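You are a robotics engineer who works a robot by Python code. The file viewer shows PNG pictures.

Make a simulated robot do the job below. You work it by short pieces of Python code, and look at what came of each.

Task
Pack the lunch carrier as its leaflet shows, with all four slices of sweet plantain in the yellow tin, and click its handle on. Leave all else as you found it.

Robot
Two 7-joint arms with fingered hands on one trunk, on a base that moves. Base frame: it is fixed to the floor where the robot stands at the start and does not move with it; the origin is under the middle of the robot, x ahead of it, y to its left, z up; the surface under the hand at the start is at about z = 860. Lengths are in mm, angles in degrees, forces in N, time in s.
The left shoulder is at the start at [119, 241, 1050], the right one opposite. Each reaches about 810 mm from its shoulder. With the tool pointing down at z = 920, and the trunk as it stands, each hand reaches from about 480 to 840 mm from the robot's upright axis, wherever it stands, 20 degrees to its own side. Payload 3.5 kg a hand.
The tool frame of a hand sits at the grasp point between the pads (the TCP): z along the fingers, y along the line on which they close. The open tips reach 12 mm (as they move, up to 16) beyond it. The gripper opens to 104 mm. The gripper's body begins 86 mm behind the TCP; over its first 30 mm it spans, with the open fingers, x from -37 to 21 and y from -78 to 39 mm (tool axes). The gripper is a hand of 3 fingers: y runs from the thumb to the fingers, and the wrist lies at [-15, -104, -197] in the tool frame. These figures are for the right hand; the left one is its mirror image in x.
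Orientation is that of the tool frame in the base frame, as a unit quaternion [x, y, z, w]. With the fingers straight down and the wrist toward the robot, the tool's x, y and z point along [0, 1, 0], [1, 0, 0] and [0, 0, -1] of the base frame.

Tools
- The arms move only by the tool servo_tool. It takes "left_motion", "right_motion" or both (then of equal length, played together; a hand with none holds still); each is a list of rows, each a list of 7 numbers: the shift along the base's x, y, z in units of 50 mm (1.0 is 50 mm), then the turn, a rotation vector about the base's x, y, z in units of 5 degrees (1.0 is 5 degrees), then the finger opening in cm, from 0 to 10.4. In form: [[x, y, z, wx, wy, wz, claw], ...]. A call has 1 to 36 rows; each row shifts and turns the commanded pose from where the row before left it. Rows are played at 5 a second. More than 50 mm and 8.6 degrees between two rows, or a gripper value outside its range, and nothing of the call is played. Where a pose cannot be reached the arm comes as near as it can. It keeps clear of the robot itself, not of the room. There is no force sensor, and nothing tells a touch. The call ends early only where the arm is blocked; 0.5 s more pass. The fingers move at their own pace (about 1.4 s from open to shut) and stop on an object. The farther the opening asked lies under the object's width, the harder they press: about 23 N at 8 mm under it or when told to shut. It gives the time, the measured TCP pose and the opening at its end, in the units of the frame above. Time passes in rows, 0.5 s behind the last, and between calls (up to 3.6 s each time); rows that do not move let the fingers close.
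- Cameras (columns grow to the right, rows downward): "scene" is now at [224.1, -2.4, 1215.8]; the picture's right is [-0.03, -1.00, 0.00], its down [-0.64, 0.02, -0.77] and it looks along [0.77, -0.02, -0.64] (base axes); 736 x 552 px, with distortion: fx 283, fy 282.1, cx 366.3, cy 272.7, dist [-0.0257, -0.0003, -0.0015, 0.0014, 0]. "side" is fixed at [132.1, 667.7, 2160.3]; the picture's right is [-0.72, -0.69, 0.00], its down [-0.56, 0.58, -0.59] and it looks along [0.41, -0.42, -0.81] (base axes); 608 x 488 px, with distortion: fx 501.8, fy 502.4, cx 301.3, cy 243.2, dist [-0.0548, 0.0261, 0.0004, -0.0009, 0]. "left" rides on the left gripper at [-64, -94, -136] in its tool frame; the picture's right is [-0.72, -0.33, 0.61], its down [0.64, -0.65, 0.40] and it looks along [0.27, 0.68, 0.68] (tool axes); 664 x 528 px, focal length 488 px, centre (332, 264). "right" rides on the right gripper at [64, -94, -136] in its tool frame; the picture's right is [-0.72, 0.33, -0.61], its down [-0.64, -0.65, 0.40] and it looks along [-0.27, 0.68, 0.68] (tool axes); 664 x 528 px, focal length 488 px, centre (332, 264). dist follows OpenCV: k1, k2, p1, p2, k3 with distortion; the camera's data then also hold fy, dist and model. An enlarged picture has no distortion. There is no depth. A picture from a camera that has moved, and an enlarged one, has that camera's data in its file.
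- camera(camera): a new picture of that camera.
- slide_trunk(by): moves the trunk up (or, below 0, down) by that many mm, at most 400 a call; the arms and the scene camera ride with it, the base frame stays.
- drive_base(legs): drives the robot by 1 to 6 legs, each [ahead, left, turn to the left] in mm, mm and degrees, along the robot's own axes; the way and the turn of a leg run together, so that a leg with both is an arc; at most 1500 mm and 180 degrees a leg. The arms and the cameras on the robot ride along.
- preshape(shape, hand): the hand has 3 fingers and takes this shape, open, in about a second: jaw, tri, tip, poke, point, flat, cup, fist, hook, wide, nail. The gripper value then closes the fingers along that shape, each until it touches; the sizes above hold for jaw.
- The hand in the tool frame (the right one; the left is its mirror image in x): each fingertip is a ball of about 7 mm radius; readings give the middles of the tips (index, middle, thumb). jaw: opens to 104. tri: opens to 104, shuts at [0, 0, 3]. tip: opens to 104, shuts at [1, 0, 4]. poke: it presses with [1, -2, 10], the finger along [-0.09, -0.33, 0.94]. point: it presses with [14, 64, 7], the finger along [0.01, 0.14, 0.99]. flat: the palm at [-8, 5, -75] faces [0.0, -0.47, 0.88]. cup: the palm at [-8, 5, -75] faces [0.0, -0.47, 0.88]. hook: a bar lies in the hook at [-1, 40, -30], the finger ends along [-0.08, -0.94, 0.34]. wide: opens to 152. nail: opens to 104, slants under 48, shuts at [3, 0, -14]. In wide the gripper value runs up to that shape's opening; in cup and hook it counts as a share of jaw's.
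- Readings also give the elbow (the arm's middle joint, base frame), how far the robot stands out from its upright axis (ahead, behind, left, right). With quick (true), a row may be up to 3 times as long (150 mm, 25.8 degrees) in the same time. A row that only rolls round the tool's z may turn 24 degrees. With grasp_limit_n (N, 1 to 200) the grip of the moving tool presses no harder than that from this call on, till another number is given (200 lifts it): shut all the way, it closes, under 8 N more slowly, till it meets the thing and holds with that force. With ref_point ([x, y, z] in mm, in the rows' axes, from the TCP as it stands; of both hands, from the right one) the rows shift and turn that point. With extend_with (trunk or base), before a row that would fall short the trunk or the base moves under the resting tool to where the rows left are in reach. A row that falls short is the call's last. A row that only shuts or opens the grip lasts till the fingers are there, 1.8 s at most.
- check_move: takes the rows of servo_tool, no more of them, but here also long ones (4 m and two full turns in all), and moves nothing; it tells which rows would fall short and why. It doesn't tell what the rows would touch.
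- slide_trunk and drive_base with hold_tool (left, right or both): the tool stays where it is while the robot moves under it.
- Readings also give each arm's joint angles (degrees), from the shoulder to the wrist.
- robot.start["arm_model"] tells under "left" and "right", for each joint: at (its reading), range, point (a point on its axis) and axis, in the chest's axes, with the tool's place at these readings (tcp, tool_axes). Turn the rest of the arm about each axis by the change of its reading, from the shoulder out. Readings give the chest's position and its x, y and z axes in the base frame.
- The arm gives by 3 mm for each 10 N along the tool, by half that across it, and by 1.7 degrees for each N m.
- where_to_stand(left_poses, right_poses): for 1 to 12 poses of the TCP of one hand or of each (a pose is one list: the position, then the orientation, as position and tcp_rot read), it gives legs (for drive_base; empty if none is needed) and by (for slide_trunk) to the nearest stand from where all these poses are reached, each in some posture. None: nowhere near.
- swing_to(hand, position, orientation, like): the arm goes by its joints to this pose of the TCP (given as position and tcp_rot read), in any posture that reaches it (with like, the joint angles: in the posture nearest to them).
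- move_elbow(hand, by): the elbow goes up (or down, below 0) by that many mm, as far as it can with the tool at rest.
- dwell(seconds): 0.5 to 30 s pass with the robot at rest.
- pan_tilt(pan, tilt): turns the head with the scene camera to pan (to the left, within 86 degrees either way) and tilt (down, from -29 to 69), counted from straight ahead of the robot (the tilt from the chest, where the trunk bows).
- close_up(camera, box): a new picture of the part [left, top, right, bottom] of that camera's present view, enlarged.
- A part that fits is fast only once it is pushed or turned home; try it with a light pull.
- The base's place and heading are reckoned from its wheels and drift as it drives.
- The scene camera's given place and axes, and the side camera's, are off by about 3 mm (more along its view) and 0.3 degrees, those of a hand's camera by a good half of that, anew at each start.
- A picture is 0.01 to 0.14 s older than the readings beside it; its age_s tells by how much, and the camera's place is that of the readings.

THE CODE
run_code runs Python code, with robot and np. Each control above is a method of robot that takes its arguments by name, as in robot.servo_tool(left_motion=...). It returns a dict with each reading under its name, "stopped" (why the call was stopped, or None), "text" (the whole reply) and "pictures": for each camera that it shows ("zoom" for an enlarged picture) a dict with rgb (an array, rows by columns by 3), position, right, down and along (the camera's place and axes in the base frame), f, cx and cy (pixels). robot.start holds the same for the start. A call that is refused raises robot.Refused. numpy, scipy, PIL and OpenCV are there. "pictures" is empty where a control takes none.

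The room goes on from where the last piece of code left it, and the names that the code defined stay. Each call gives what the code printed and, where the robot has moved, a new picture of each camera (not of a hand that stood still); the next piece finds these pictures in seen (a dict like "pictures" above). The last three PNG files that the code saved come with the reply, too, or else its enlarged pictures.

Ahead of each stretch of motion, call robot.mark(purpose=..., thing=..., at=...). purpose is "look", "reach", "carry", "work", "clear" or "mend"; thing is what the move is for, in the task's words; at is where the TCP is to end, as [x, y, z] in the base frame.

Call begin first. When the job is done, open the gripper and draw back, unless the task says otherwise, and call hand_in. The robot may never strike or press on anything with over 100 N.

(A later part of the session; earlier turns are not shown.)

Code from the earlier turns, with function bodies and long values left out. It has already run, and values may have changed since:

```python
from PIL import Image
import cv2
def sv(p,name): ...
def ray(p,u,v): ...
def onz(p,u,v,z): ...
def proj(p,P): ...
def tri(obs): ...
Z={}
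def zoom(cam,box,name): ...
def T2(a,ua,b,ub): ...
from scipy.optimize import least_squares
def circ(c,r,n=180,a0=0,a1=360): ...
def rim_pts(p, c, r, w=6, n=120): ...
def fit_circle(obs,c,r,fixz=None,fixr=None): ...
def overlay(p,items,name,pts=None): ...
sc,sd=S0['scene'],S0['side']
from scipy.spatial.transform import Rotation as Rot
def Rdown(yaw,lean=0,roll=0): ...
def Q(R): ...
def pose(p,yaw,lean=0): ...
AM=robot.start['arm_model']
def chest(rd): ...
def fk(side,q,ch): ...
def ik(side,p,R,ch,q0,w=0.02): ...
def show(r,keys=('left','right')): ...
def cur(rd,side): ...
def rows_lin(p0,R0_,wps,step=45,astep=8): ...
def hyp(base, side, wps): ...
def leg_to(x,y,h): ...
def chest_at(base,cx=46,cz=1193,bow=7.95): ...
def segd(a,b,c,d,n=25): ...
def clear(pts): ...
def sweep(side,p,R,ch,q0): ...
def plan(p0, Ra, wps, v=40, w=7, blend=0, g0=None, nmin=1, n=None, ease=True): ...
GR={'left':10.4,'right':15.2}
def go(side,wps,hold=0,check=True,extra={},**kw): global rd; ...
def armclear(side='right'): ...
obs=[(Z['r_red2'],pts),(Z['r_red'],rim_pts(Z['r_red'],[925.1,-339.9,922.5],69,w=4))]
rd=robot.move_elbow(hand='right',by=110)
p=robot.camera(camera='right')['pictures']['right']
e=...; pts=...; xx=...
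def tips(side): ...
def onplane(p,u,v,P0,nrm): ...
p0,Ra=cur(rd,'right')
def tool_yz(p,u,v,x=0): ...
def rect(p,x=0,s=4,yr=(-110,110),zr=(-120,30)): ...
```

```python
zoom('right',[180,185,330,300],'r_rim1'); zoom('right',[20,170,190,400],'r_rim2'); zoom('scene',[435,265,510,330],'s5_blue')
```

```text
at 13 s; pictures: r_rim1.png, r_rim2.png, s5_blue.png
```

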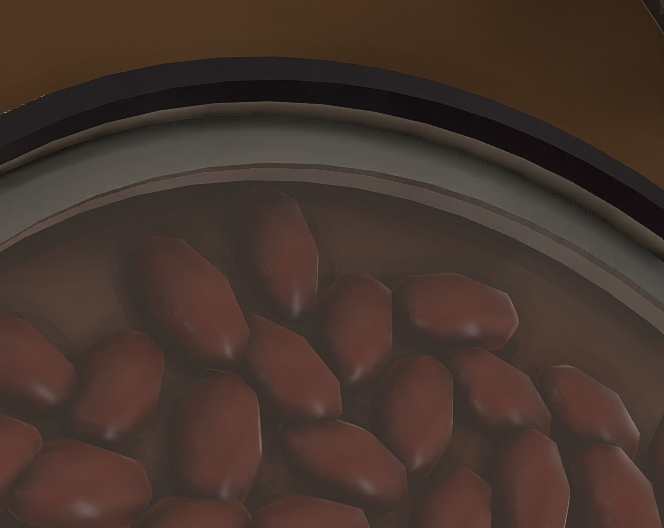

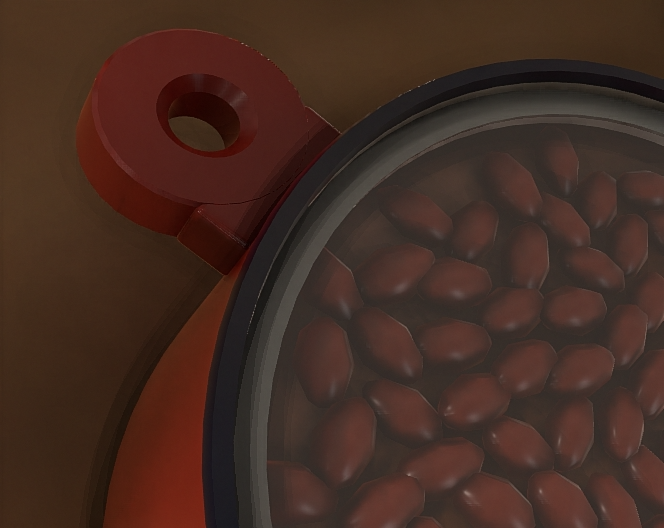

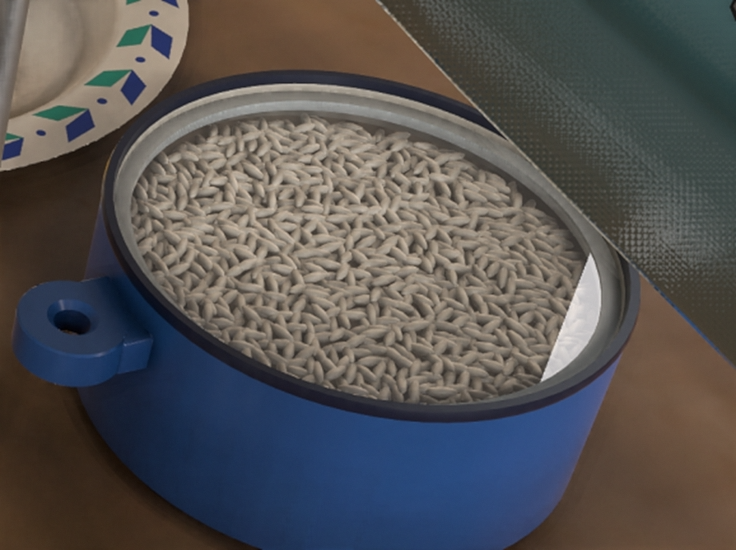

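```python
# lug size from the hand camera
pz=Z['r_rim2']
A=[onz(pz,*uv,913) for uv in [(94,90),(175,29),(280,70),(110,165),(165,200),(240,37),(92,130)]]
def fc2(A):
    A=np.array(A)[:,:2]; s=least_squares(lambda x:np.hypot(*(A-x[:2]).T)-x[2],[*A.mean(0),10]); return s.x
print('ring',fc2(A))
print('chamfer',fc2([onz(pz,*uv,913) for uv in [(156,108),(197,73),(258,122),(217,157),(170,140),(240,87)]]))
print('bore',fc2([onz(pz,*uv,911.3) for uv in [(168,115),(200,91),(240,125),(210,152)]]))
top=onz(pz,160,200,913)
for dz in (8,10,12,14): print(dz,proj(pz,top-[0,0,dz]))
def hand_caps(side,p,R,gap=50):
    m=1 if side=='right' else -1; h=gap/2+7
    C=[((-15,-104,-197),(-15,-71,-153),45),((-15,-71,-153),(-15,-62,-140),42),((5,-45,-120),(5,25,-72),17),((-20,-45,-120),(-20,25,-72),17),((64,-94,-136),(20,-75,-150),22),
       ((0,-24,-80),(0,-28-h*0.3,-45),18),((0,-28-h*0.3,-45),(0,-h,3),10),((12,37,-73),(12,h*0.5+32,-36),11),((12,h*0.5+32,-36),(6,h,4),9),((-14,37,-73),(-14,h*0.5+32,-36),11),((-14,h*0.5+32,-36),(-11,h,4),9)]
    return [(p+R@(np.array(a)*[m,1,1]),p+R@(np.array(b)*[m,1,1]),r) for a,b,r in C]
def arm_caps(pts): return [(pts[1],pts[3],48),(pts[3],pts[3]+1e-3,58),(pts[3],pts[4],42),(pts[4],pts[5],42)]
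def quad(a,b,c,n=28):
    a,b,c=map(lambda x:np.array(x,float),(a,b,c)); s=np.linspace(0,1,n); return np.array([a+(b-a)*i+(c-a)*j for i in s for j in s])
def line(a,b,n=30): return np.linspace(np.array(a,float),np.array(b,float),n)
CL={'rodL':(line((698,-394,864),(698,-394,1101)),4.5),'rodR':(line((663,-564,864),(663,-564,1101)),4.5),
 'leaf1':(quad((533,-106,860),(543,318,860),(675,-107,1128)),4),'leaf2':(quad((891,-186,860),(905,230,860),(1045,-192,1125)),4),
 'grinder':(np.r_[line((640,-1006,860),(640,-1006,1090)),line((590,-965,1040),(700,-965,1040))],45),'wall':(quad((1075,-1000,860),(1098,590,860),(1075,-1000,1400),40),0)}
def capclear(caps,skip=()):
    out={}
    for k,(P,r0) in CL.items():
        if k in skip: continue
        best=1e9
        for a,b,r in caps:
            v=b-a; t=np.clip((P-a)@v/(v@v),0,1)[:,None]; best=min(best,np.linalg.norm(P-a-t*v,axis=1).min()-r-r0)
        out[k]=round(best)
    return out
def two(c,yaw,th=30,half=86.5):
    u=np.array([-np.sin(np.radians(yaw)),np.cos(np.radians(yaw)),0]); c=np.array(c,float)
    return {'left':(c+u*half,Rdown(yaw,0,-th)),'right':(c-u*half,Rdown(yaw,0,th))}
def trunk_ch(base,by): return chest_at(base,102-50*by/140,1055.5+139*by/140,16.1-8.13*by/140)
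def solve_up(side,p,R,ch,ez,q0):
    lo,hi=np.array(AM[side]['range']).T
    def f(x):
        t,Rt,pp=fk(side,x,ch); return np.r_[t-p,Rot.from_matrix(Rt@R.T).as_rotvec()*300,0.02*(pp[3][2]-ez),0.002*(x-q0)]
    s=least_squares(f,np.clip(q0,lo+.1,hi-.1),bounds=(lo,hi),max_nfev=40); pp=fk(side,s.x,ch)[2]
    return s.x,np.linalg.norm(s.fun[:6]),pp
for c,yaw in (([924.5,-342.4,909],19),([850,-400,909],19),([850,-400,909],5)):
    T=two(c,yaw)
    for s in T: print(c,yaw,s,'hand',capclear(hand_caps(s,*T[s])),'wrist',T[s][0]+T[s][1]@np.array([15 if s=='left' else -15,-104,-197]))
    for base,by in (((204,-267,9.4),140),((215,-420,10),140),((215,-480,12),140),((215,-480,12),60)):
        for s in T:
            q,e,pp=solve_up(s,*T[s],trunk_ch(base,by),1200,np.array(rd[s+'_joint angles']))
            print('   ',base,by,s,'err',round(e),q,'elb',pp[3],'d',round(np.linalg.norm(pp[5]-pp[1])),capclear(arm_caps(pp),('wall','leaf2')))
```

```text
ring [ 896.1 -258.4   15.3]
chamfer [ 896.5 -257.9    7.1]
bore [ 896.3 -258.1    5. ]
8 [[146.1 222.9]]
10 [[142.8 228.4]]
12 [[139.5 233.8]]
14 [[136.3 239.1]]
[924.5, -342.4, 909] 19 left hand {'rodL': 129, 'rodR': 291, 'leaf1': 83, 'leaf2': 12, 'grinder': 627, 'wall': 137} wrist [ 761.7 -189.1 1072.1]
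[924.5, -342.4, 909] 19 right hand {'rodL': 158, 'rodR': 178, 'leaf1': 388, 'leaf2': 213, 'grinder': 356, 'wall': 65} wrist [ 890.6 -563.5 1072.1]
    (204, -267, 9.4) 140 left err 0 [  94.4  -10.4 -118.9   39.4   76.3  -30.3   90.5] elb [ 535.2  -48.8 1159.6] d 565 {'rodL': 168, 'rodR': 341, 'leaf1': -37, 'grinder': 692}
    (204, -267, 9.4) 140 right err 8 [ 85.1  21.4 -82.8  11.3 129.5 -55.3 -27.8] elb [ 608.6 -528.6 1130.2] d 583 {'rodL': 102, 'rodR': -25, 'leaf1': 364, 'grinder': 325}
    (215, -420, 10) 140 left err 0 [ 101.9   11.4 -126.9   60.    77.   -20.3   90.4] elb [ 533.6  -81.8 1194.7] d 531 {'rodL': 168, 'rodR': 341, 'leaf1': -20, 'grinder': 692}
    (215, -420, 10) 140 right err 0 [  90.5   10.9 -116.    21.   152.7  -39.8  -13.6] elb [ 625.3 -623.9 1140. ] d 581 {'rodL': 175, 'rodR': 18, 'leaf1': 457, 'grinder': 252}
    (215, -480, 12) 140 left err 0 [  98.8   15.3 -121.9   55.1   92.   -20.    66.9] elb [ 514.7 -113.3 1180.9] d 541 {'rodL': 168, 'rodR': 341, 'leaf1': -6, 'grinder': 692}
    (215, -480, 12) 140 right err 1 [ 86.    3.6 -88.7  11.3 122.2 -42.7  -7.5] elb [ 623.2 -629.3 1129.7] d 583 {'rodL': 178, 'rodR': 19, 'leaf1': 459, 'grinder': 244}
    (215, -480, 12) 60 left err 0 [ 114.7   23.  -119.4   72.8   81.9  -28.1   80. ] elb [ 521.1  -72.3 1156.8] d 501 {'rodL': 168, 'rodR': 341, 'leaf1': -26, 'grinder': 692}
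    (215, -480, 12) 60 right err 0 [ 116.9   16.  -137.    53.2  160.1  -25.5    3.4] elb [ 661.3 -696.7 1163.3] d 545 {'rodL': 203, 'rodR': 84, 'leaf1': 462, 'grinder': 192}
[850, -400, 909] 19 left hand {'rodL': 38, 'rodR': 210, 'leaf1': 96, 'leaf2': 94, 'grinder': 562, 'wall': 210} wrist [ 687.2 -246.7 1072.1]
[850, -400, 909] 19 right hand {'rodL': 135, 'rodR': 110, 'leaf1': 413, 'leaf2': 265, 'grinder': 274, 'wall': 139} wrist [ 816.1 -621.1 1072.1]
    (204, -267, 9.4) 140 left err 0 [  96.2   -6.9 -113.4   65.2   49.6  -44.4  119.6] elb [ 537.5  -31.4 1171.2] d 520 {'rodL': 101, 'rodR': 272, 'leaf1': 4, 'grinder': 632}
    (204, -267, 9.4) 140 right err 0 [ 102.7   47.6 -128.3   59.9  164.   -34.   -30.7] elb [ 565.9 -661.  1192.1] d 532 {'rodL': 204, 'rodR': 55, 'leaf1': 466, 'grinder': 236}
    (215, -420, 10) 140 left err 0 [ 102.2   16.8 -119.6   85.6   43.8  -36.7  122.2] elb [ 524.7  -57.1 1199.4] d 465 {'rodL': 101, 'rodR': 272, 'leaf1': 20, 'grinder': 632}
    (215, -420, 10) 140 right err 0 [ 103.    37.  -124.5   72.   134.7  -18.4    6.6] elb [ 607.5 -760.  1197.8] d 503 {'rodL': 210, 'rodR': 96, 'leaf1': 490, 'grinder': 156}
    (215, -480, 12) 140 left err 0 [  99.3   23.4 -115.3   84.8   47.2  -33.5  109.9] elb [ 496.2  -76.  1186.1] d 467 {'rodL': 101, 'rodR': 272, 'leaf1': 31, 'grinder': 632}
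    (215, -480, 12) 140 right err 0 [ 102.1   33.1 -122.6   72.7  116.9  -16.7   27.4] elb [ 625.8 -786.1 1195.4] d 501 {'rodL': 210, 'rodR': 105, 'leaf1': 490, 'grinder': 134}
    (215, -480, 12) 60 left err 0 [ 111.7   29.3 -109.5   97.5   54.4  -43.6  106.3] elb [ 505.5  -45.8 1144.9] d 426 {'rodL': 102, 'rodR': 272, 'leaf1': 13, 'grinder': 632}
    (215, -480, 12) 60 right err 0 [ 122.4   37.8 -128.7   87.1  109.7  -19.4   42.2] elb [ 635.7 -807.3 1179. ] d 460 {'rodL': 210, 'rodR': 109, 'leaf1': 490, 'grinder': 107}
[850, -400, 909] 5 left hand {'rodL': 72, 'rodR': 242, 'leaf1': 79, 'leaf2': 83, 'grinder': 591, 'wall': 184} wrist [ 729.1 -211.8 1072.1]
[850, -400, 909] 5 right hand {'rodL': 105, 'rodR': 60, 'leaf1': 389, 'leaf2': 278, 'grinder': 276, 'wall': 163} wrist [ 763.7 -606.3 1072.1]
    (204, -267, 9.4) 140 left err 0 [  96.6   -7.4 -117.3   53.9   72.   -27.2   89. ] elb [ 537.5  -33.  1171.5] d 543 {'rodL': 139, 'rodR': 312, 'leaf1': -22, 'grinder': 668}
    (204, -267, 9.4) 140 right err 0 [ 105.8   57.7 -126.1   81.1  123.4  -17.3   14.5] elb [ 532.9 -702.  1199.6] d 478 {'rodL': 176, 'rodR': 40, 'leaf1': 464, 'grinder': 210}
    (215, -420, 10) 140 left err 0 [  99.8   16.6 -118.    72.9   70.7  -21.8   82.2] elb [ 525.2  -58.1 1187.6] d 501 {'rodL': 139, 'rodR': 312, 'leaf1': -10, 'grinder': 668}
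    (215, -420, 10) 140 right err 0 [ 103.6   43.2 -121.7   89.3   61.7  -20.1   86. ] elb [ 593.6 -789.1 1199.8] d 453 {'rodL': 176, 'rodR': 59, 'leaf1': 464, 'grinder': 135}
    (215, -480, 12) 140 left err 0 [  99.4   20.4 -117.9   70.1   87.6  -19.3   61.1] elb [ 503.7  -89.6 1185.5] d 508 {'rodL': 139, 'rodR': 312, 'leaf1': 6, 'grinder': 668}
    (215, -480, 12) 140 right err 0 [ 103.1   37.8 -121.1   89.1   52.7  -24.1   99.5] elb [ 617.9 -809.1 1199.7] d 454 {'rodL': 176, 'rodR': 62, 'leaf1': 464, 'grinder': 120}
    (215, -480, 12) 60 left err 0 [ 114.5   26.6 -115.8   84.7   82.3  -27.1   71.5] elb [ 511.3  -56.6 1156.3] d 468 {'rodL': 139, 'rodR': 312, 'leaf1': -10, 'grinder': 668}
    (215, -480, 12) 60 right err 0 [ 128.1   38.8 -133.3  101.6   60.1  -24.6  104.6] elb [ 626.3 -814.9 1199.6] d 412 {'rodL': 176, 'rodR': 62, 'leaf1': 464, 'grinder': 116}
at 13 s; pictures: none, as the robot has not moved
```

```python
robot.mark(purpose='reach',thing='red tin',at=[922.6,-341.5,906])
go('right',[([922.6,-341.5,906],Rdown(19,-2),15.2)],v=14); armclear()
rd=robot.servo_tool(right_motion=[[0,0,0,0,0,0,12.5],[0,0,0,0,0,0,12.5]],grasp_limit_n=10); GR['right']=12.5; show(rd,('right',)); print(rd['right_fingertips'])
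zoom('scene',[235,235,335,325],'s6_red'); zoom('side',[305,120,378,185],'d6_red')
```

```text
t 14.0 stopped None
right [ 922.5 -340.6  907.7] [0.578, 0.816, -0.012, -0.014] 151.3 q [100.5, 20.9, -117.5, 52.9, 92.4, -38.2, 28.6] elb [611.0, -530.3, 1189.7]
base [204.3, -267.0, 9.4] chest [249.2, -261.4, 1195.4] [0.977, 0.1642, -0.1362] trunk [-289.0, 465.0]
rows 4 target [ 922.6 -341.5  906. ] tips [[5.8, 83.3, -14.9], [-11.4, 83.0, -13.0], [-0.3, -84.2, -14.9]]
{'rodL': 92, 'rodR': 96, 'leafedge': 325, 'leaftop': 325, 'leafL': 715}
t 15.1 stopped None
right [ 921.4 -340.5  909.4] [0.579, 0.815, -0.013, -0.015] 144.1 q [100.6, 20.9, -117.5, 52.9, 92.6, -38.5, 28.6] elb [605.8, -530.6, 1194.2]
base [204.3, -267.0, 9.4] chest [249.0, -261.3, 1195.4] [0.977, 0.1642, -0.136] trunk [-289.0, 465.0]
[[5.7, 77.0, -10.5], [-10.7, 77.6, -8.8], [0.4, -80.0, -12.3]]
at 15 s; pictures: scene, right, side, s6_red.png, d6_red.png
```

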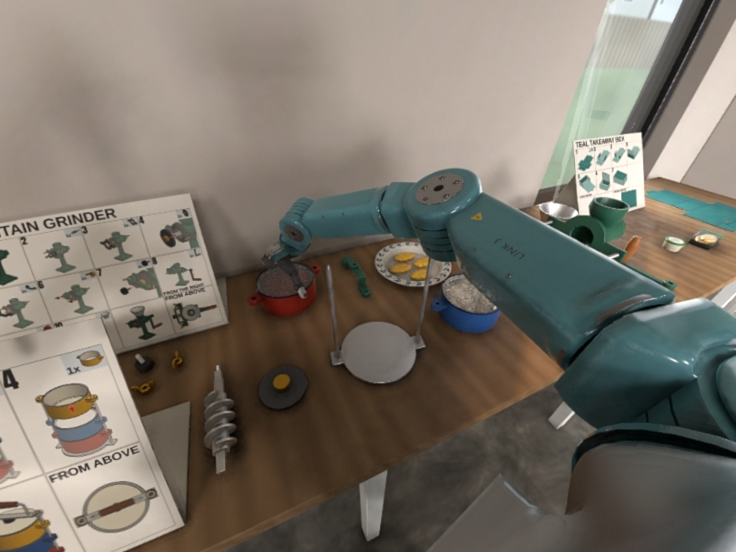

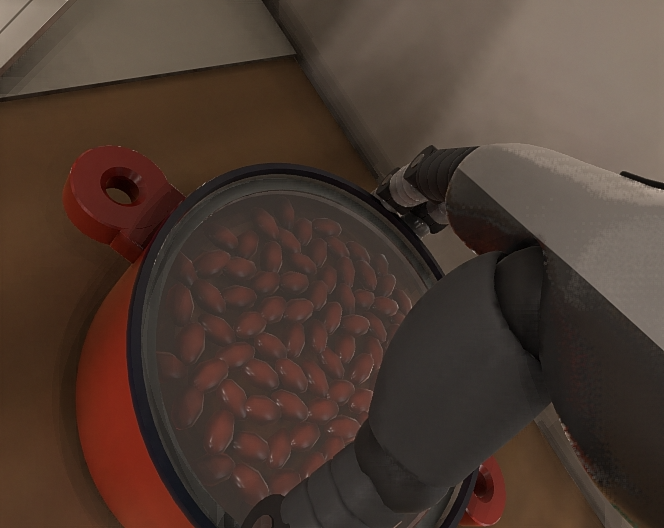

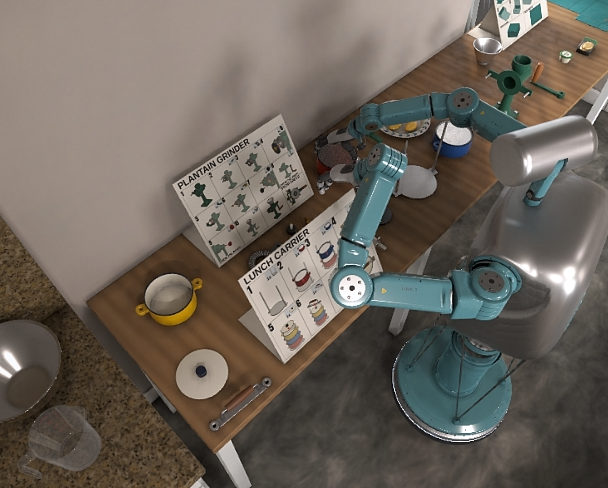

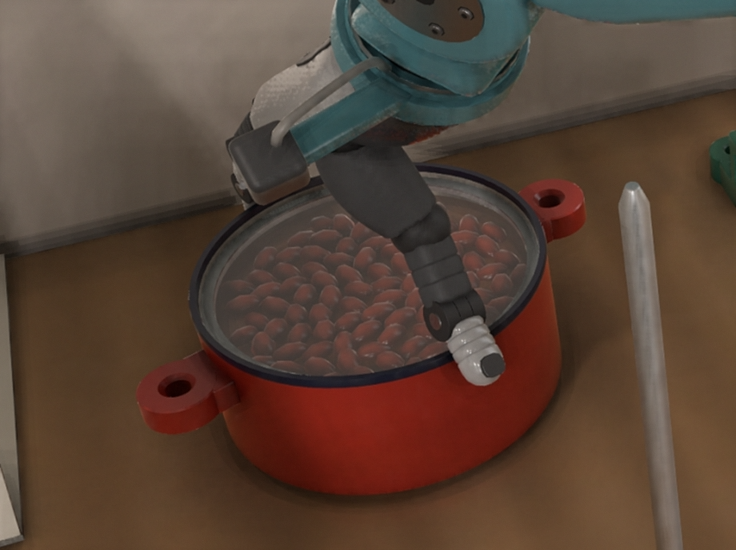

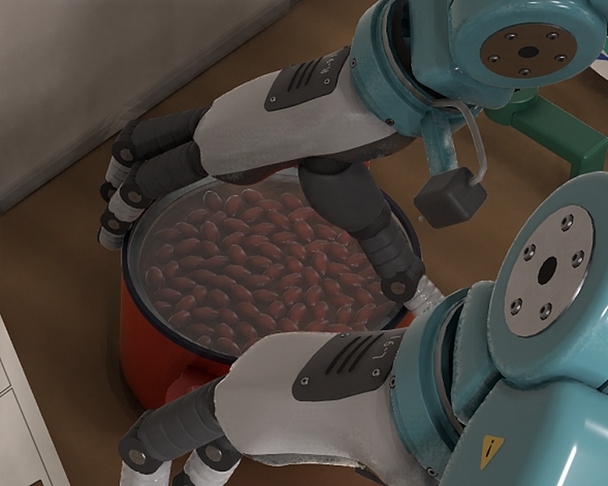

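```python
robot.mark(purpose='carry',thing='red tin',at=[922,-341,915])
rd=robot.servo_tool(right_motion=[[0,0,0.09,0,0,0,12.5],[0,0,0.09,0,0,0,12.5]]); show(rd,('right',)); print(rd['right_fingertips'])
zoom('scene',[235,235,335,325],'s7_red'); zoom('side',[305,120,378,185],'d7_red')
```

```text
t 16.0 stopped None
right [ 922.5 -340.9  917.8] [0.579, 0.815, -0.012, -0.014] 141.9 q [101.4, 21.4, -117.2, 53.7, 92.4, -39.1, 28.6] elb [609.1, -531.8, 1198.2]
base [204.4, -267.0, 9.4] chest [249.7, -261.2, 1195.3] [0.9769, 0.1642, -0.1367] trunk [-289.0, 465.0]
[[5.7, 76.3, -9.0], [-11.3, 75.8, -7.5], [-1.2, -77.1, -9.8]]
at 16 s; pictures: scene, right, side, s7_red.png, d7_red.png
```

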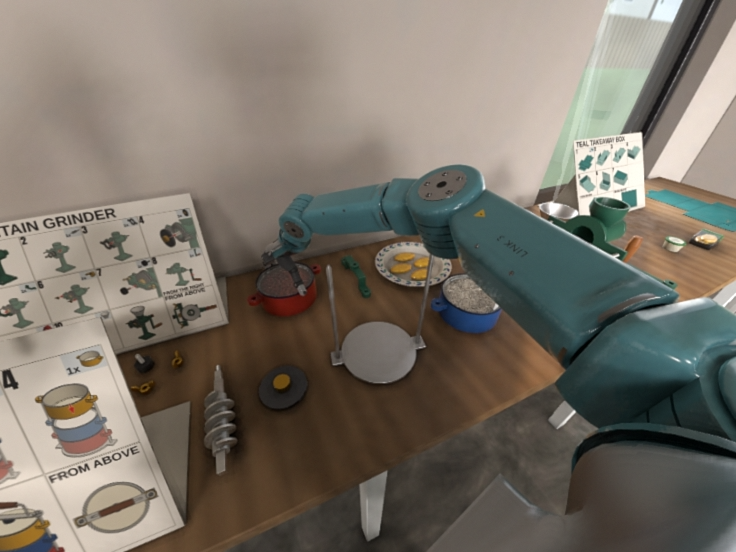

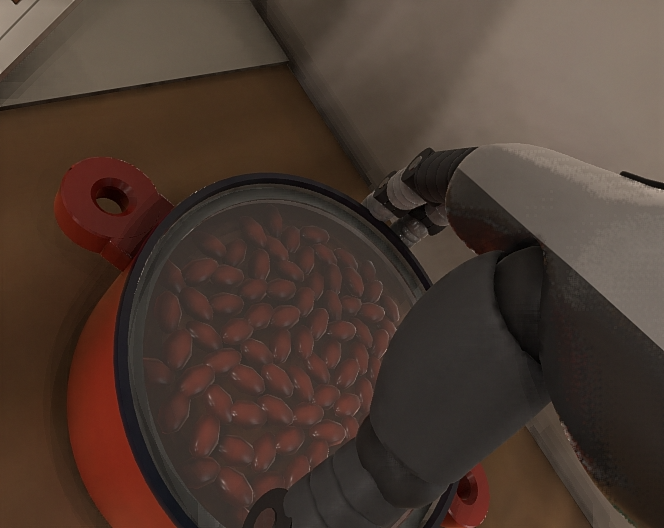

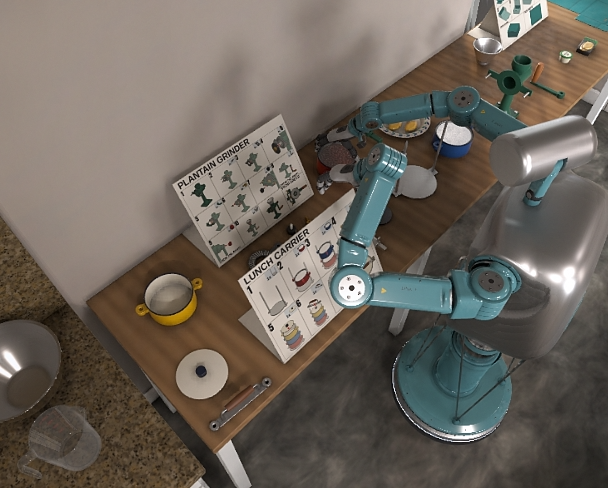

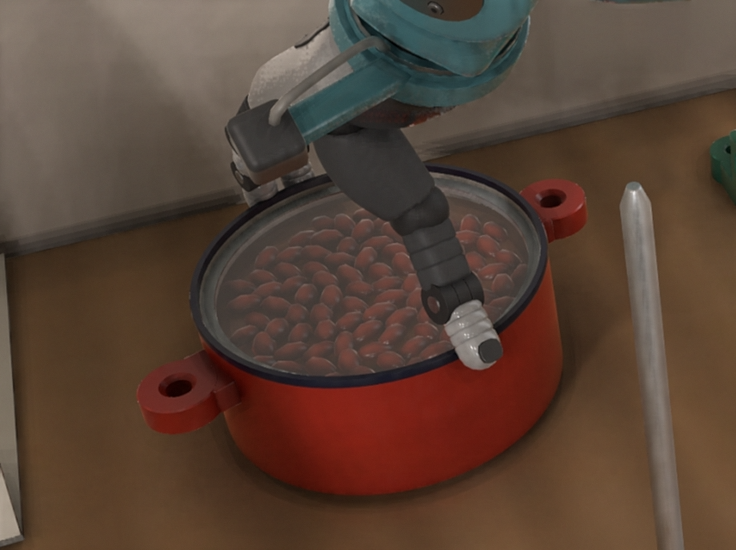

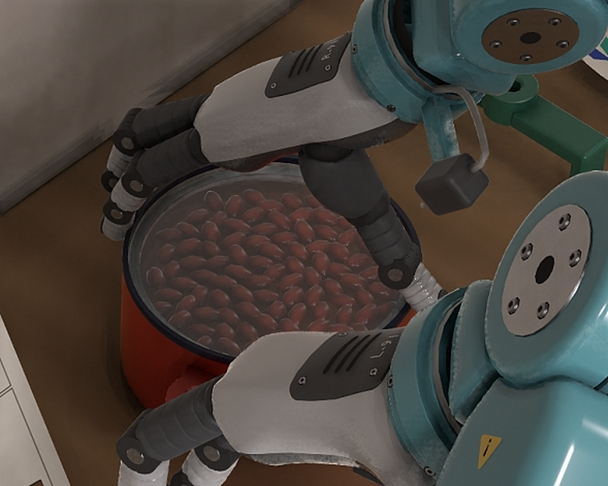

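```python
import itertools,time
t0=time.time()
qL=np.array([105,15,-135,75,70,-25,100.]); qR=np.array([105,30,-130,70,130,-20,10.])
for c,yaw in (([848,-402,909],19),([845,-400,909],12),([860,-410,909],19),([870,-420,909],25),([835,-375,909],19)):
    T=two(c,yaw)
    print(c,yaw,[(s,min(capclear(hand_caps(s,*T[s])).values())) for s in T],'drag hand',[capclear(hand_caps('right',np.array(c)-[0,0,3],Rdown(y,-4),140))['rodL'] for y in (19,10)])
    for base,by in (((215,-480,12),140),((215,-480,12),200),((215,-540,15),170)):
        o=[]
        for s,q0 in (('left',qL),('right',qR)):
            q,e,pp=solve_up(s,*T[s],trunk_ch(base,by),1320,q0)
            o.append((s,round(e),q.round().tolist(),round(pp[3][2]),round(np.linalg.norm(pp[5]-pp[1])),min(capclear(arm_caps(pp),('wall','leaf2')).items(),key=lambda a:a[1])))
        print('   ',base,by,o)
print(time.time()-t0)
```

```text
[848, -402, 909] 19 [('left', 36), ('right', 107)] drag hand [29, 26]
    (215, -480, 12) 140 [('left', 0, [117.0, 8.0, -147.0, 85.0, 31.0, -18.0, 155.0], 1267, 465, ('leaf1', 63)), ('right', 0, [111.0, 27.0, -141.0, 74.0, 164.0, -9.0, -8.0], 1231, 499, ('rodR', 101))]
    (215, -480, 12) 200 [('left', 0, [102.0, 6.0, -147.0, 72.0, 25.0, -14.0, 158.0], 1268, 504, ('leaf1', 69)), ('right', 0, [93.0, 24.0, -132.0, 57.0, 164.0, -14.0, -15.0], 1224, 537, ('rodR', 95))]
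    (215, -540, 15) 170 [('left', 0, [108.0, 10.0, -147.0, 74.0, 28.0, -9.0, 150.0], 1259, 498, ('leaf1', 76)), ('right', 0, [103.0, 21.0, -140.0, 66.0, 164.0, -7.0, -3.0], 1235, 518, ('rodR', 104))]
[845, -400, 909] 12 [('left', 53), ('right', 82)] drag hand [27, 22]
    (215, -480, 12) 140 [('left', 0, [115.0, 10.0, -147.0, 80.0, 31.0, -8.0, 148.0], 1258, 481, ('leaf1', 44)), ('right', 0, [116.0, 26.0, -147.0, 83.0, 37.0, -2.0, 129.0], 1254, 472, ('rodR', 79))]
    (215, -480, 12) 200 [('left', 0, [100.0, 7.0, -147.0, 65.0, 18.0, -4.0, 158.0], 1258, 520, ('leaf1', 51)), ('right', 0, [99.0, 23.0, -141.0, 69.0, 164.0, -1.0, -3.0], 1253, 511, ('rodR', 76))]
    (215, -540, 15) 170 [('left', 0, [106.0, 11.0, -146.0, 67.0, 164.0, -2.0, 8.0], 1247, 516, ('leaf1', 57)), ('right', 0, [108.0, 19.0, -147.0, 76.0, 15.0, -5.0, 156.0], 1259, 493, ('rodR', 81))]
[860, -410, 909] 19 [('left', 36), ('right', 117)] drag hand [37, 40]
    (215, -480, 12) 140 [('left', 0, [116.0, 6.0, -147.0, 81.0, 36.0, -16.0, 151.0], 1262, 477, ('leaf1', 68)), ('right', 0, [109.0, 28.0, -139.0, 70.0, 164.0, -13.0, -9.0], 1222, 509, ('rodR', 112))]
    (215, -480, 12) 200 [('left', 0, [101.0, 4.0, -147.0, 67.0, 32.0, -12.0, 151.0], 1261, 515, ('leaf1', 74)), ('right', 0, [91.0, 23.0, -129.0, 52.0, 164.0, -18.0, -17.0], 1215, 547, ('rodR', 103))]
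    (215, -540, 15) 170 [('left', 0, [107.0, 8.0, -147.0, 70.0, 39.0, -7.0, 141.0], 1254, 509, ('leaf1', 82)), ('right', 0, [101.0, 22.0, -138.0, 62.0, 164.0, -10.0, -6.0], 1227, 527, ('rodR', 115))]
[870, -420, 909] 25 [('left', 24), ('right', 108)] drag hand [45, 54]
    (215, -480, 12) 140 [('left', 0, [117.0, 2.0, -147.0, 82.0, 41.0, -22.0, 155.0], 1265, 475, ('rodL', 63)), ('right', 0, [102.0, 27.0, -130.0, 56.0, 164.0, -26.0, -19.0], 1193, 540, ('rodR', 129))]
    (215, -480, 12) 200 [('left', 0, [101.0, 0.0, -147.0, 68.0, 38.0, -19.0, 153.0], 1264, 513, ('rodL', 63)), ('right', 0, [83.0, 17.0, -120.0, 28.0, 164.0, -36.0, -28.0], 1179, 577, ('rodR', 102))]
    (215, -540, 15) 170 [('left', 0, [108.0, 5.0, -147.0, 72.0, 39.0, -15.0, 148.0], 1258, 503, ('rodL', 63)), ('right', 0, [94.0, 21.0, -129.0, 47.0, 164.0, -24.0, -17.0], 1195, 555, ('rodR', 133))]
[835, -375, 909] 19 [('left', 57), ('right', 92)] drag hand [13, 3]
    (215, -480, 12) 140 [('left', 0, [118.0, 14.0, -147.0, 90.0, 26.0, -18.0, 156.0], 1269, 453, ('leaf1', 44)), ('right', 0, [112.0, 23.0, -143.0, 76.0, 164.0, -5.0, -3.0], 1240, 492, ('rodR', 79))]
    (215, -480, 12) 200 [('left', 0, [103.0, 11.0, -147.0, 76.0, 17.0, -15.0, 162.0], 1273, 492, ('leaf1', 49)), ('right', 0, [95.0, 21.0, -135.0, 61.0, 164.0, -10.0, -11.0], 1233, 530, ('rodR', 73))]
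    (215, -540, 15) 170 [('left', 0, [109.0, 15.0, -147.0, 77.0, 20.0, -9.0, 155.0], 1263, 489, ('leaf1', 55)), ('right', 0, [105.0, 17.0, -143.0, 68.0, 164.0, -4.0, 1.0], 1243, 513, ('rodR', 81))]
2.1264216899871826
at 16 s; pictures: none, as the robot has not moved
```

```python
robot.mark(purpose='carry',thing='red tin',at=[857,-404,907])
p0,Ra=cur(rd,'right')
rows=[[0,0,0,0,0,0,15.2]]+plan(p0,Ra,[([922.3,-341.3,906.5],Rdown(19,-4.5),15.2)],v=8)+[[0,0,0,0,0,0,13.0]]
rd=robot.servo_tool(right_motion=rows,grasp_limit_n=6); GR['right']=13.0; show(rd,('right',)); print(rd['right_fingertips'],tips('right'))
p0,Ra=cur(rd,'right')
go('right',[(p0+[-66.5,-62.6,0],None,13.0)],v=14); armclear(); print(tips('right'))
zoom('scene',[260,250,380,350],'s8_red')
```

```text
t 19.1 stopped None
right [ 922.4 -340.8  906.8] [0.581, 0.813, -0.033, -0.023] 146.6 q [99.4, 19.0, -115.8, 48.6, 94.8, -42.0, 24.7] elb [608.4, -517.3, 1189.8]
base [204.3, -267.0, 9.4] chest [249.0, -261.3, 1195.4] [0.977, 0.1642, -0.136] trunk [-289.0, 465.0]
[[6.2, 79.8, -12.1], [-10.8, 78.9, -10.2], [0.8, -81.5, -12.5]] [[ 996.6 -308.8  912.4]
 [1001.1 -325.3  910.6]
 [ 846.2 -366.   925.8]]
t 21.4 stopped None
right [ 856.4 -402.1  907.2] [0.58, 0.814, -0.031, -0.021] 145.8 q [107.7, 37.2, -123.3, 80.6, 78.7, -38.3, 44.5] elb [585.0, -614.3, 1225.4]
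base [204.4, -267.0, 9.4] chest [247.8, -260.3, 1198.6] [0.9773, 0.1642, -0.1341] trunk [-289.0, 465.0]
rows 9 target [ 855.9 -403.4  906.8] tips [[6.2, 79.8, -12.1], [-11.1, 77.6, -9.4], [0.2, -80.1, -11.9]]
{'rodL': 94, 'rodR': 81, 'leafedge': 352, 'leaftop': 352, 'leafL': 758}
[[ 930.4 -369.9  913.3]
 [ 933.8 -387.1  910.8]
 [ 781.7 -427.7  925.1]]
at 21 s; pictures: scene, right, side, s8_red.png
```

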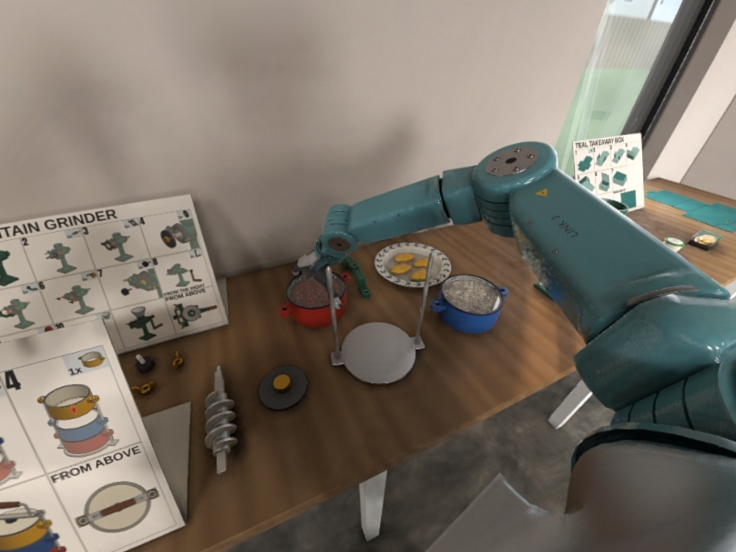

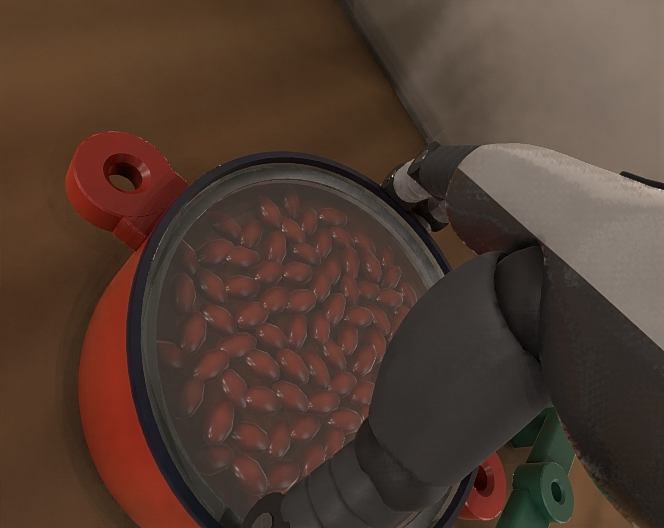

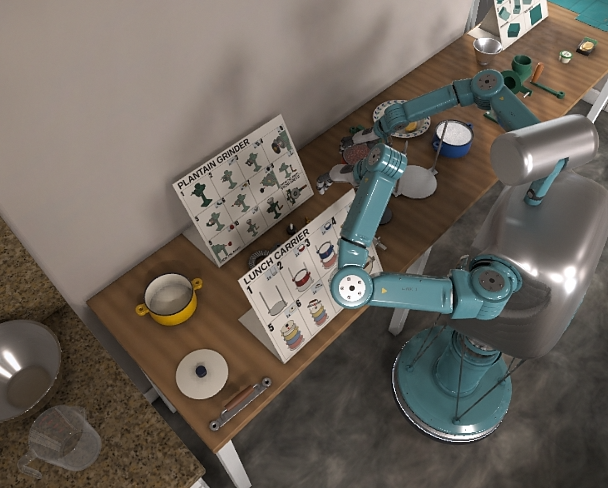

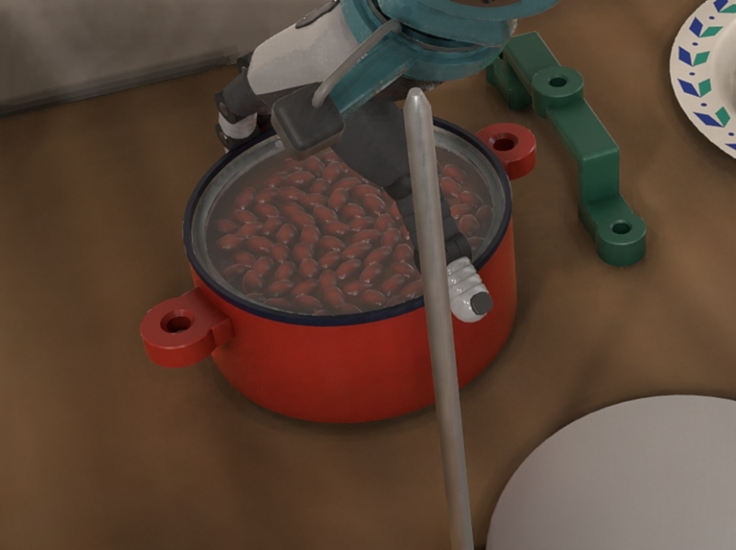

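```python
pr=seen['right']
lugL=onz(pr,125,172,913); print('left lug (hand cam)',lugL,'scene',onz(Z['s8_red'],178,321,913),onz(Z['s8_red'],505,142,913))
robot.mark(purpose='clear',thing='red tin',at=[868,-400,1035])
p0,Ra=cur(rd,'right')
rows=[[0,0,0.04,0,0,0,15.2]]+plan(p0+[0,0,2],Ra,[(p0+[3,1,30],Ra,15.2),([868,-400,1035],Rdown(17,0,8),15.2)],v=35,blend=15)
rd=robot.servo_tool(right_motion=rows,grasp_limit_n=200); GR['right']=15.2; show(rd,('right',)); armclear()
def hyp2(base,seq):
    Rb=Rot.from_euler('z',base[2],degrees=True).as_matrix(); b=np.array([base[0],base[1],0])
    bc=rd['robot x, y, heading']; Rc=Rot.from_euler('z',bc[2],degrees=True).as_matrix(); c=np.array([bc[0],bc[1],0])
    kw={}
    for s in ('left','right'):
        W=[(Rc@Rb.T@(T[s][0]-b)+c,Rc@Rb.T@T[s][1],5) for T in seq]
        kw[s+'_motion']=rows_lin(*cur(rd,s),W,step=4000,astep=170)
    return robot.check_move(**kw)['text']
seq=[two([858,-405,980],19,half=120),two([858,-405,909],19),two([858,-405,1000],19),two([850,-420,1175],10),two([681,-478,1175],-11.5),two([681,-478,1115],-11.5),two([681,-478,1000],-11.5),two([681,-478,912],-11.5)]
for b in [(215,-530,13),(215,-500,8),(200,-480,5),(215,-470,0)]:
    print(b,hyp2(b,seq).split('\n')[:-2])
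    for i in (1,4,7):
        o=[]
        for s,q0 in (('left',np.array([100,20,-110,80,50,-40,110.])),('right',np.array([100,35,-110,70,110,-30,20.]))):
            q,e,pp=solve_up(s,*seq[i][s],trunk_ch(b,140),1170 if i!=4 else 1250,q0)
            o.append((s,round(e),q.round().tolist(),round(pp[3][2]),round(np.linalg.norm(pp[5]-pp[1])),min(capclear(arm_caps(pp),('wall','leaf2')).items(),key=lambda a:a[1])))
        print('   ',i,o)
```

```text
left lug (hand cam) [ 833.6 -317.4  913. ] scene [ 832.8 -323.5  913. ] [ 884.2 -488.6  913. ]
t 23.4 stopped None
right [ 863.5 -401.  1036. ] [0.594, 0.801, 0.04, -0.058] 151.6 q [118.1, 43.8, -115.5, 83.2, 91.8, -45.8, 36.8] elb [564.5, -641.0, 1267.1]
base [204.3, -267.0, 9.4] chest [247.9, -261.1, 1195.8] [0.9772, 0.1642, -0.1347] trunk [-289.0, 465.0]
{'rodL': 151, 'rodR': 149, 'leafedge': 377, 'leaftop': 377, 'leafL': 779}
(215, -530, 13) ['right hand would fall short: row 7 (row 7: joint 4 at its end (1 is at the shoulder); short by 19.0 mm and 0.0 degrees; another posture of the arm reaches the last pose; with extend_with the robot looks for a place from which the rows are in reach)']
    1 [('left', 0, [96.0, 27.0, -109.0, 81.0, 54.0, -31.0, 95.0], 1170, 480, ('leaf1', 43)), ('right', 0, [96.0, 30.0, -111.0, 68.0, 101.0, -23.0, 38.0], 1170, 514, ('grinder', 100))]
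    4 [('left', 0, [110.0, 37.0, -78.0, 101.0, 96.0, -61.0, 53.0], 1250, 415, ('leaf1', 176)), ('right', 0, [111.0, 51.0, -67.0, 137.0, 75.0, -96.0, 118.0], 1250, 266, ('grinder', 90))]
    7 [('left', 0, [95.0, 37.0, -109.0, 103.0, 67.0, -26.0, 65.0], 1170, 405, ('leaf1', 73)), ('right', 0, [96.0, 50.0, -118.0, 141.0, 17.0, -75.0, 144.0], 1170, 251, ('grinder', 30))]
(215, -500, 8) ['every row is in reach']
    1 [('left', 0, [95.0, 32.0, -109.0, 88.0, 46.0, -36.0, 105.0], 1170, 458, ('leaf1', 28)), ('right', 0, [96.0, 24.0, -113.0, 62.0, 116.0, -23.0, 23.0], 1170, 528, ('rodR', 110))]
    4 [('left', 0, [110.0, 41.0, -77.0, 106.0, 92.0, -62.0, 61.0], 1250, 394, ('leaf1', 165)), ('right', 0, [111.0, 51.0, -68.0, 135.0, 75.0, -91.0, 113.0], 1250, 275, ('grinder', 102))]
    7 [('left', 0, [95.0, 41.0, -109.0, 109.0, 54.0, -29.0, 80.0], 1170, 384, ('leaf1', 60)), ('right', 0, [96.0, 51.0, -117.0, 139.0, 18.0, -69.0, 138.0], 1170, 260, ('grinder', 40))]
(200, -480, 5) ['every row is in reach']
    1 [('left', 0, [95.0, 33.0, -109.0, 87.0, 45.0, -37.0, 107.0], 1170, 460, ('leaf1', 24)), ('right', 0, [96.0, 17.0, -118.0, 49.0, 139.0, -26.0, 3.0], 1170, 551, ('rodR', 96))]
    4 [('left', 0, [110.0, 41.0, -77.0, 106.0, 90.0, -63.0, 64.0], 1250, 397, ('leaf1', 161)), ('right', 0, [112.0, 52.0, -71.0, 131.0, 75.0, -85.0, 107.0], 1250, 293, ('grinder', 122))]
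    7 [('left', 0, [95.0, 40.0, -109.0, 108.0, 52.0, -30.0, 84.0], 1170, 387, ('leaf1', 56)), ('right', 0, [95.0, 51.0, -115.0, 134.0, 20.0, -63.0, 133.0], 1170, 280, ('grinder', 54))]
(215, -470, 0) ['every row is in reach']
    1 [('left', 0, [95.0, 42.0, -109.0, 98.0, 39.0, -42.0, 114.0], 1170, 426, ('leaf1', 8)), ('right', 0, [96.0, 11.0, -120.0, 46.0, 144.0, -27.0, -1.0], 1168, 556, ('rodR', 92))]
    4 [('left', 0, [112.0, 48.0, -77.0, 114.0, 89.0, -65.0, 70.0], 1250, 364, ('leaf1', 151)), ('right', 0, [111.0, 48.0, -70.0, 130.0, 75.0, -84.0, 106.0], 1250, 298, ('grinder', 127))]
    7 [('left', 0, [95.0, 48.0, -110.0, 117.0, 42.0, -33.0, 94.0], 1170, 353, ('leaf1', 43)), ('right', 0, [95.0, 47.0, -115.0, 133.0, 21.0, -62.0, 132.0], 1170, 284, ('grinder', 58))]
at 23 s; pictures: scene, right, side
```

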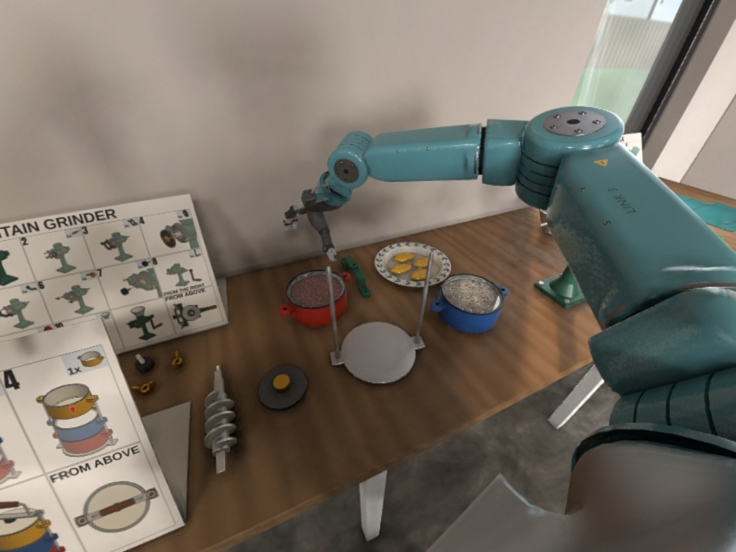

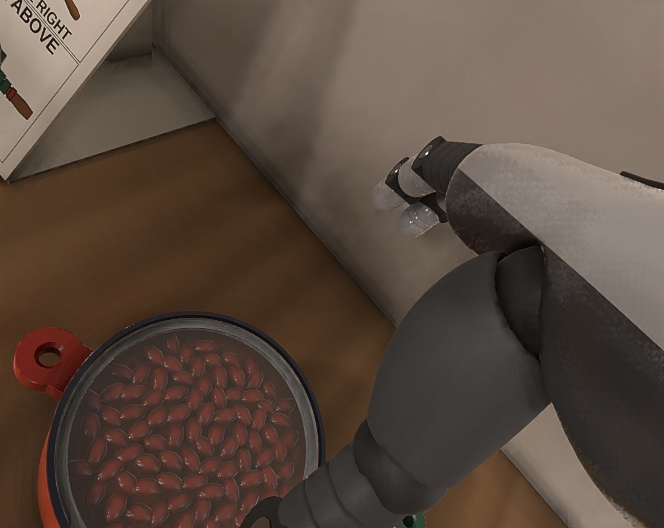

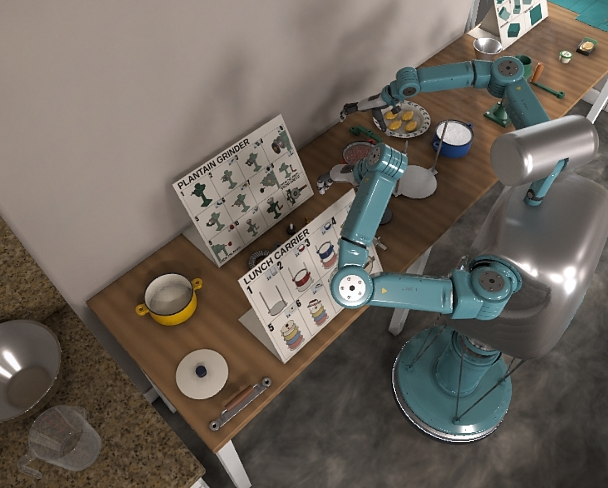

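```python
sc3=dict(sc); sc3.update({k:Z['s3_red'][k] for k in('position','right','down','along')})
print('flange',tri([(sc3,583,238),(Z['d_grind'],213,226)]),'hopper',tri([(sc3,610,203),(Z['d_grind'],272,131)]))
F=tri([(sc3,583,238),(Z['d_grind'],213,226)])[0]
print('pins',onz(Z['d_grind'],114,206,F[2]),onz(Z['d_grind'],271,284,F[2]),'arms',onz(Z['d_grind'],130,180,F[2]+12),onz(Z['d_grind'],308,262,F[2]+12))
robot.mark(purpose='reach',thing='red tin',at=[884,-487,909])
rd=robot.drive_base(legs=[leg_to(197,-505,9.4)])
rd=robot.preshape(shape='jaw',hand='right'); GR['right']=10.4
rd=robot.pan_tilt(pan=-4,tilt=36); show(rd)
```

```text
flange (array([  659.4, -1022.1,  1005.5]), [5.6, 5.6]) hopper (array([  649.1, -1038.8,  1098.9]), [3.7, 3.7])
pins [ 743.8 -979.5 1005.5] [ 582.9 -977.7 1005.5] arms [  747.7 -1006.7  1017.5] [  570.  -1011.   1017.5]
t 27.7 stopped None
left [ 641.6 -269.7 1179.3] [0.648, 0.761, -0.002, -0.001] 103.7 q [96.3, 35.1, -49.5, 114.0, 66.2, -115.1, 62.4] elb [453.5, -65.4, 1204.3]
right [ 857.6 -646.2 1033.1] [0.596, 0.8, 0.039, -0.059] 96.1 q [118.0, 43.8, -115.5, 83.0, 91.8, -45.8, 36.7] elb [553.3, -885.0, 1261.9]
base [190.7, -508.0, 8.9] chest [242.0, -502.2, 1196.9] [0.978, 0.1587, -0.1353] trunk [-290.0, 464.0]
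at 28 s; pictures: scene, right, left, side
```

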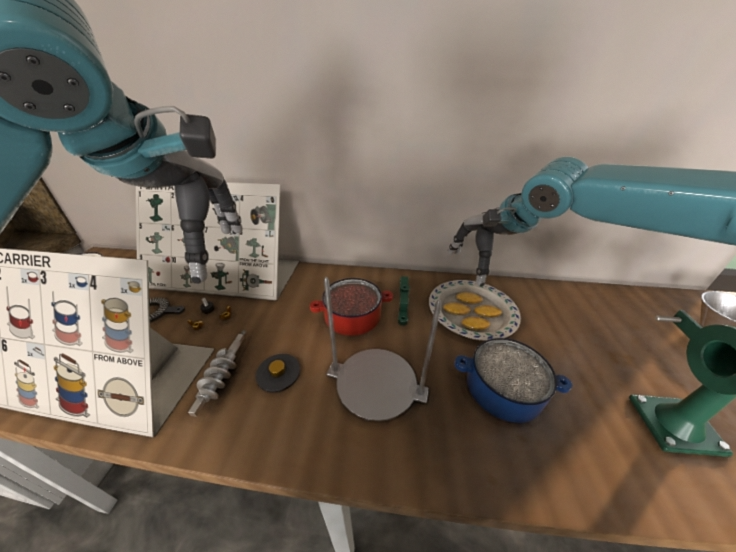

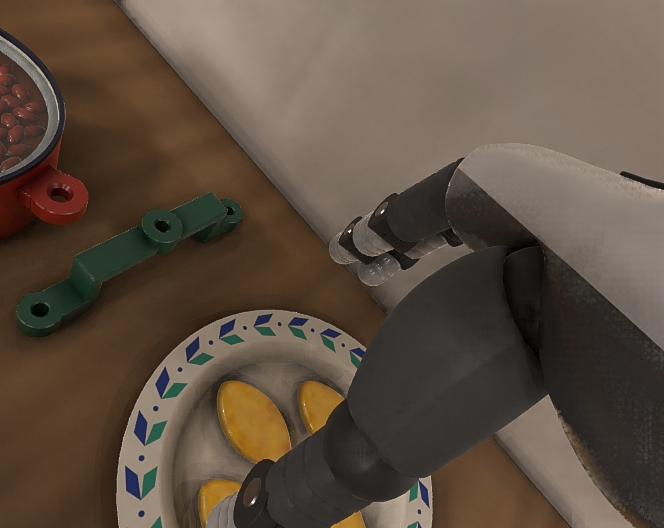

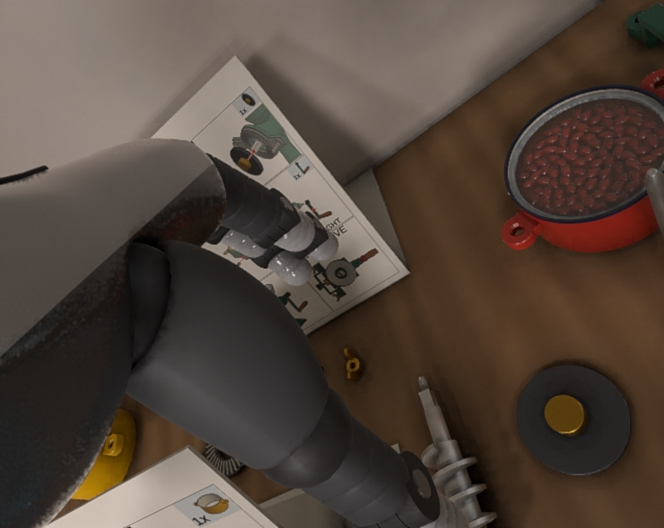

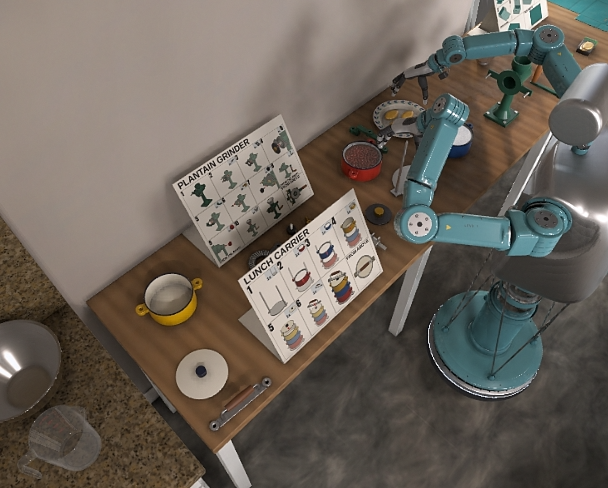

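```python
zoom('scene',[300,265,450,415],'s9'); zoom('left',[490,0,664,260],'l9'); zoom('right',[0,150,260,350],'r9')
```

```text
at 32 s; pictures: s9.png, l9.png, r9.png
```

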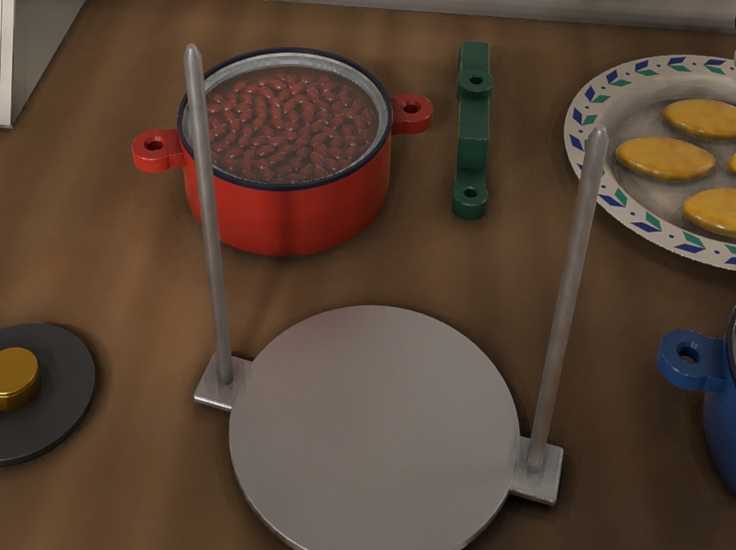

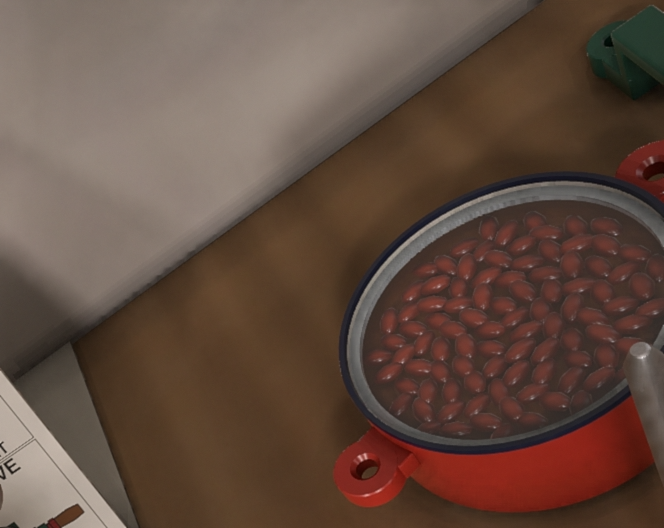

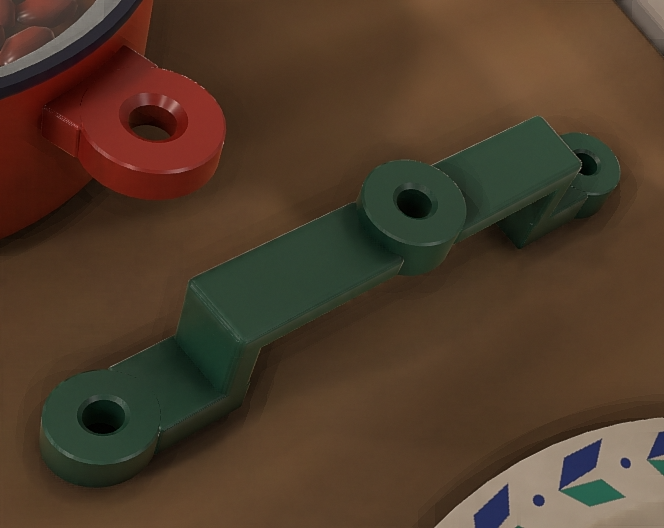

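```python
zoom('scene',[420,270,590,430],'s9b'); zoom('side',[330,115,420,200],'d9'); zoom('scene',[600,270,736,470],'s9g')
```

```text
at 34 s; pictures: s9b.png, d9.png, s9g.png
```

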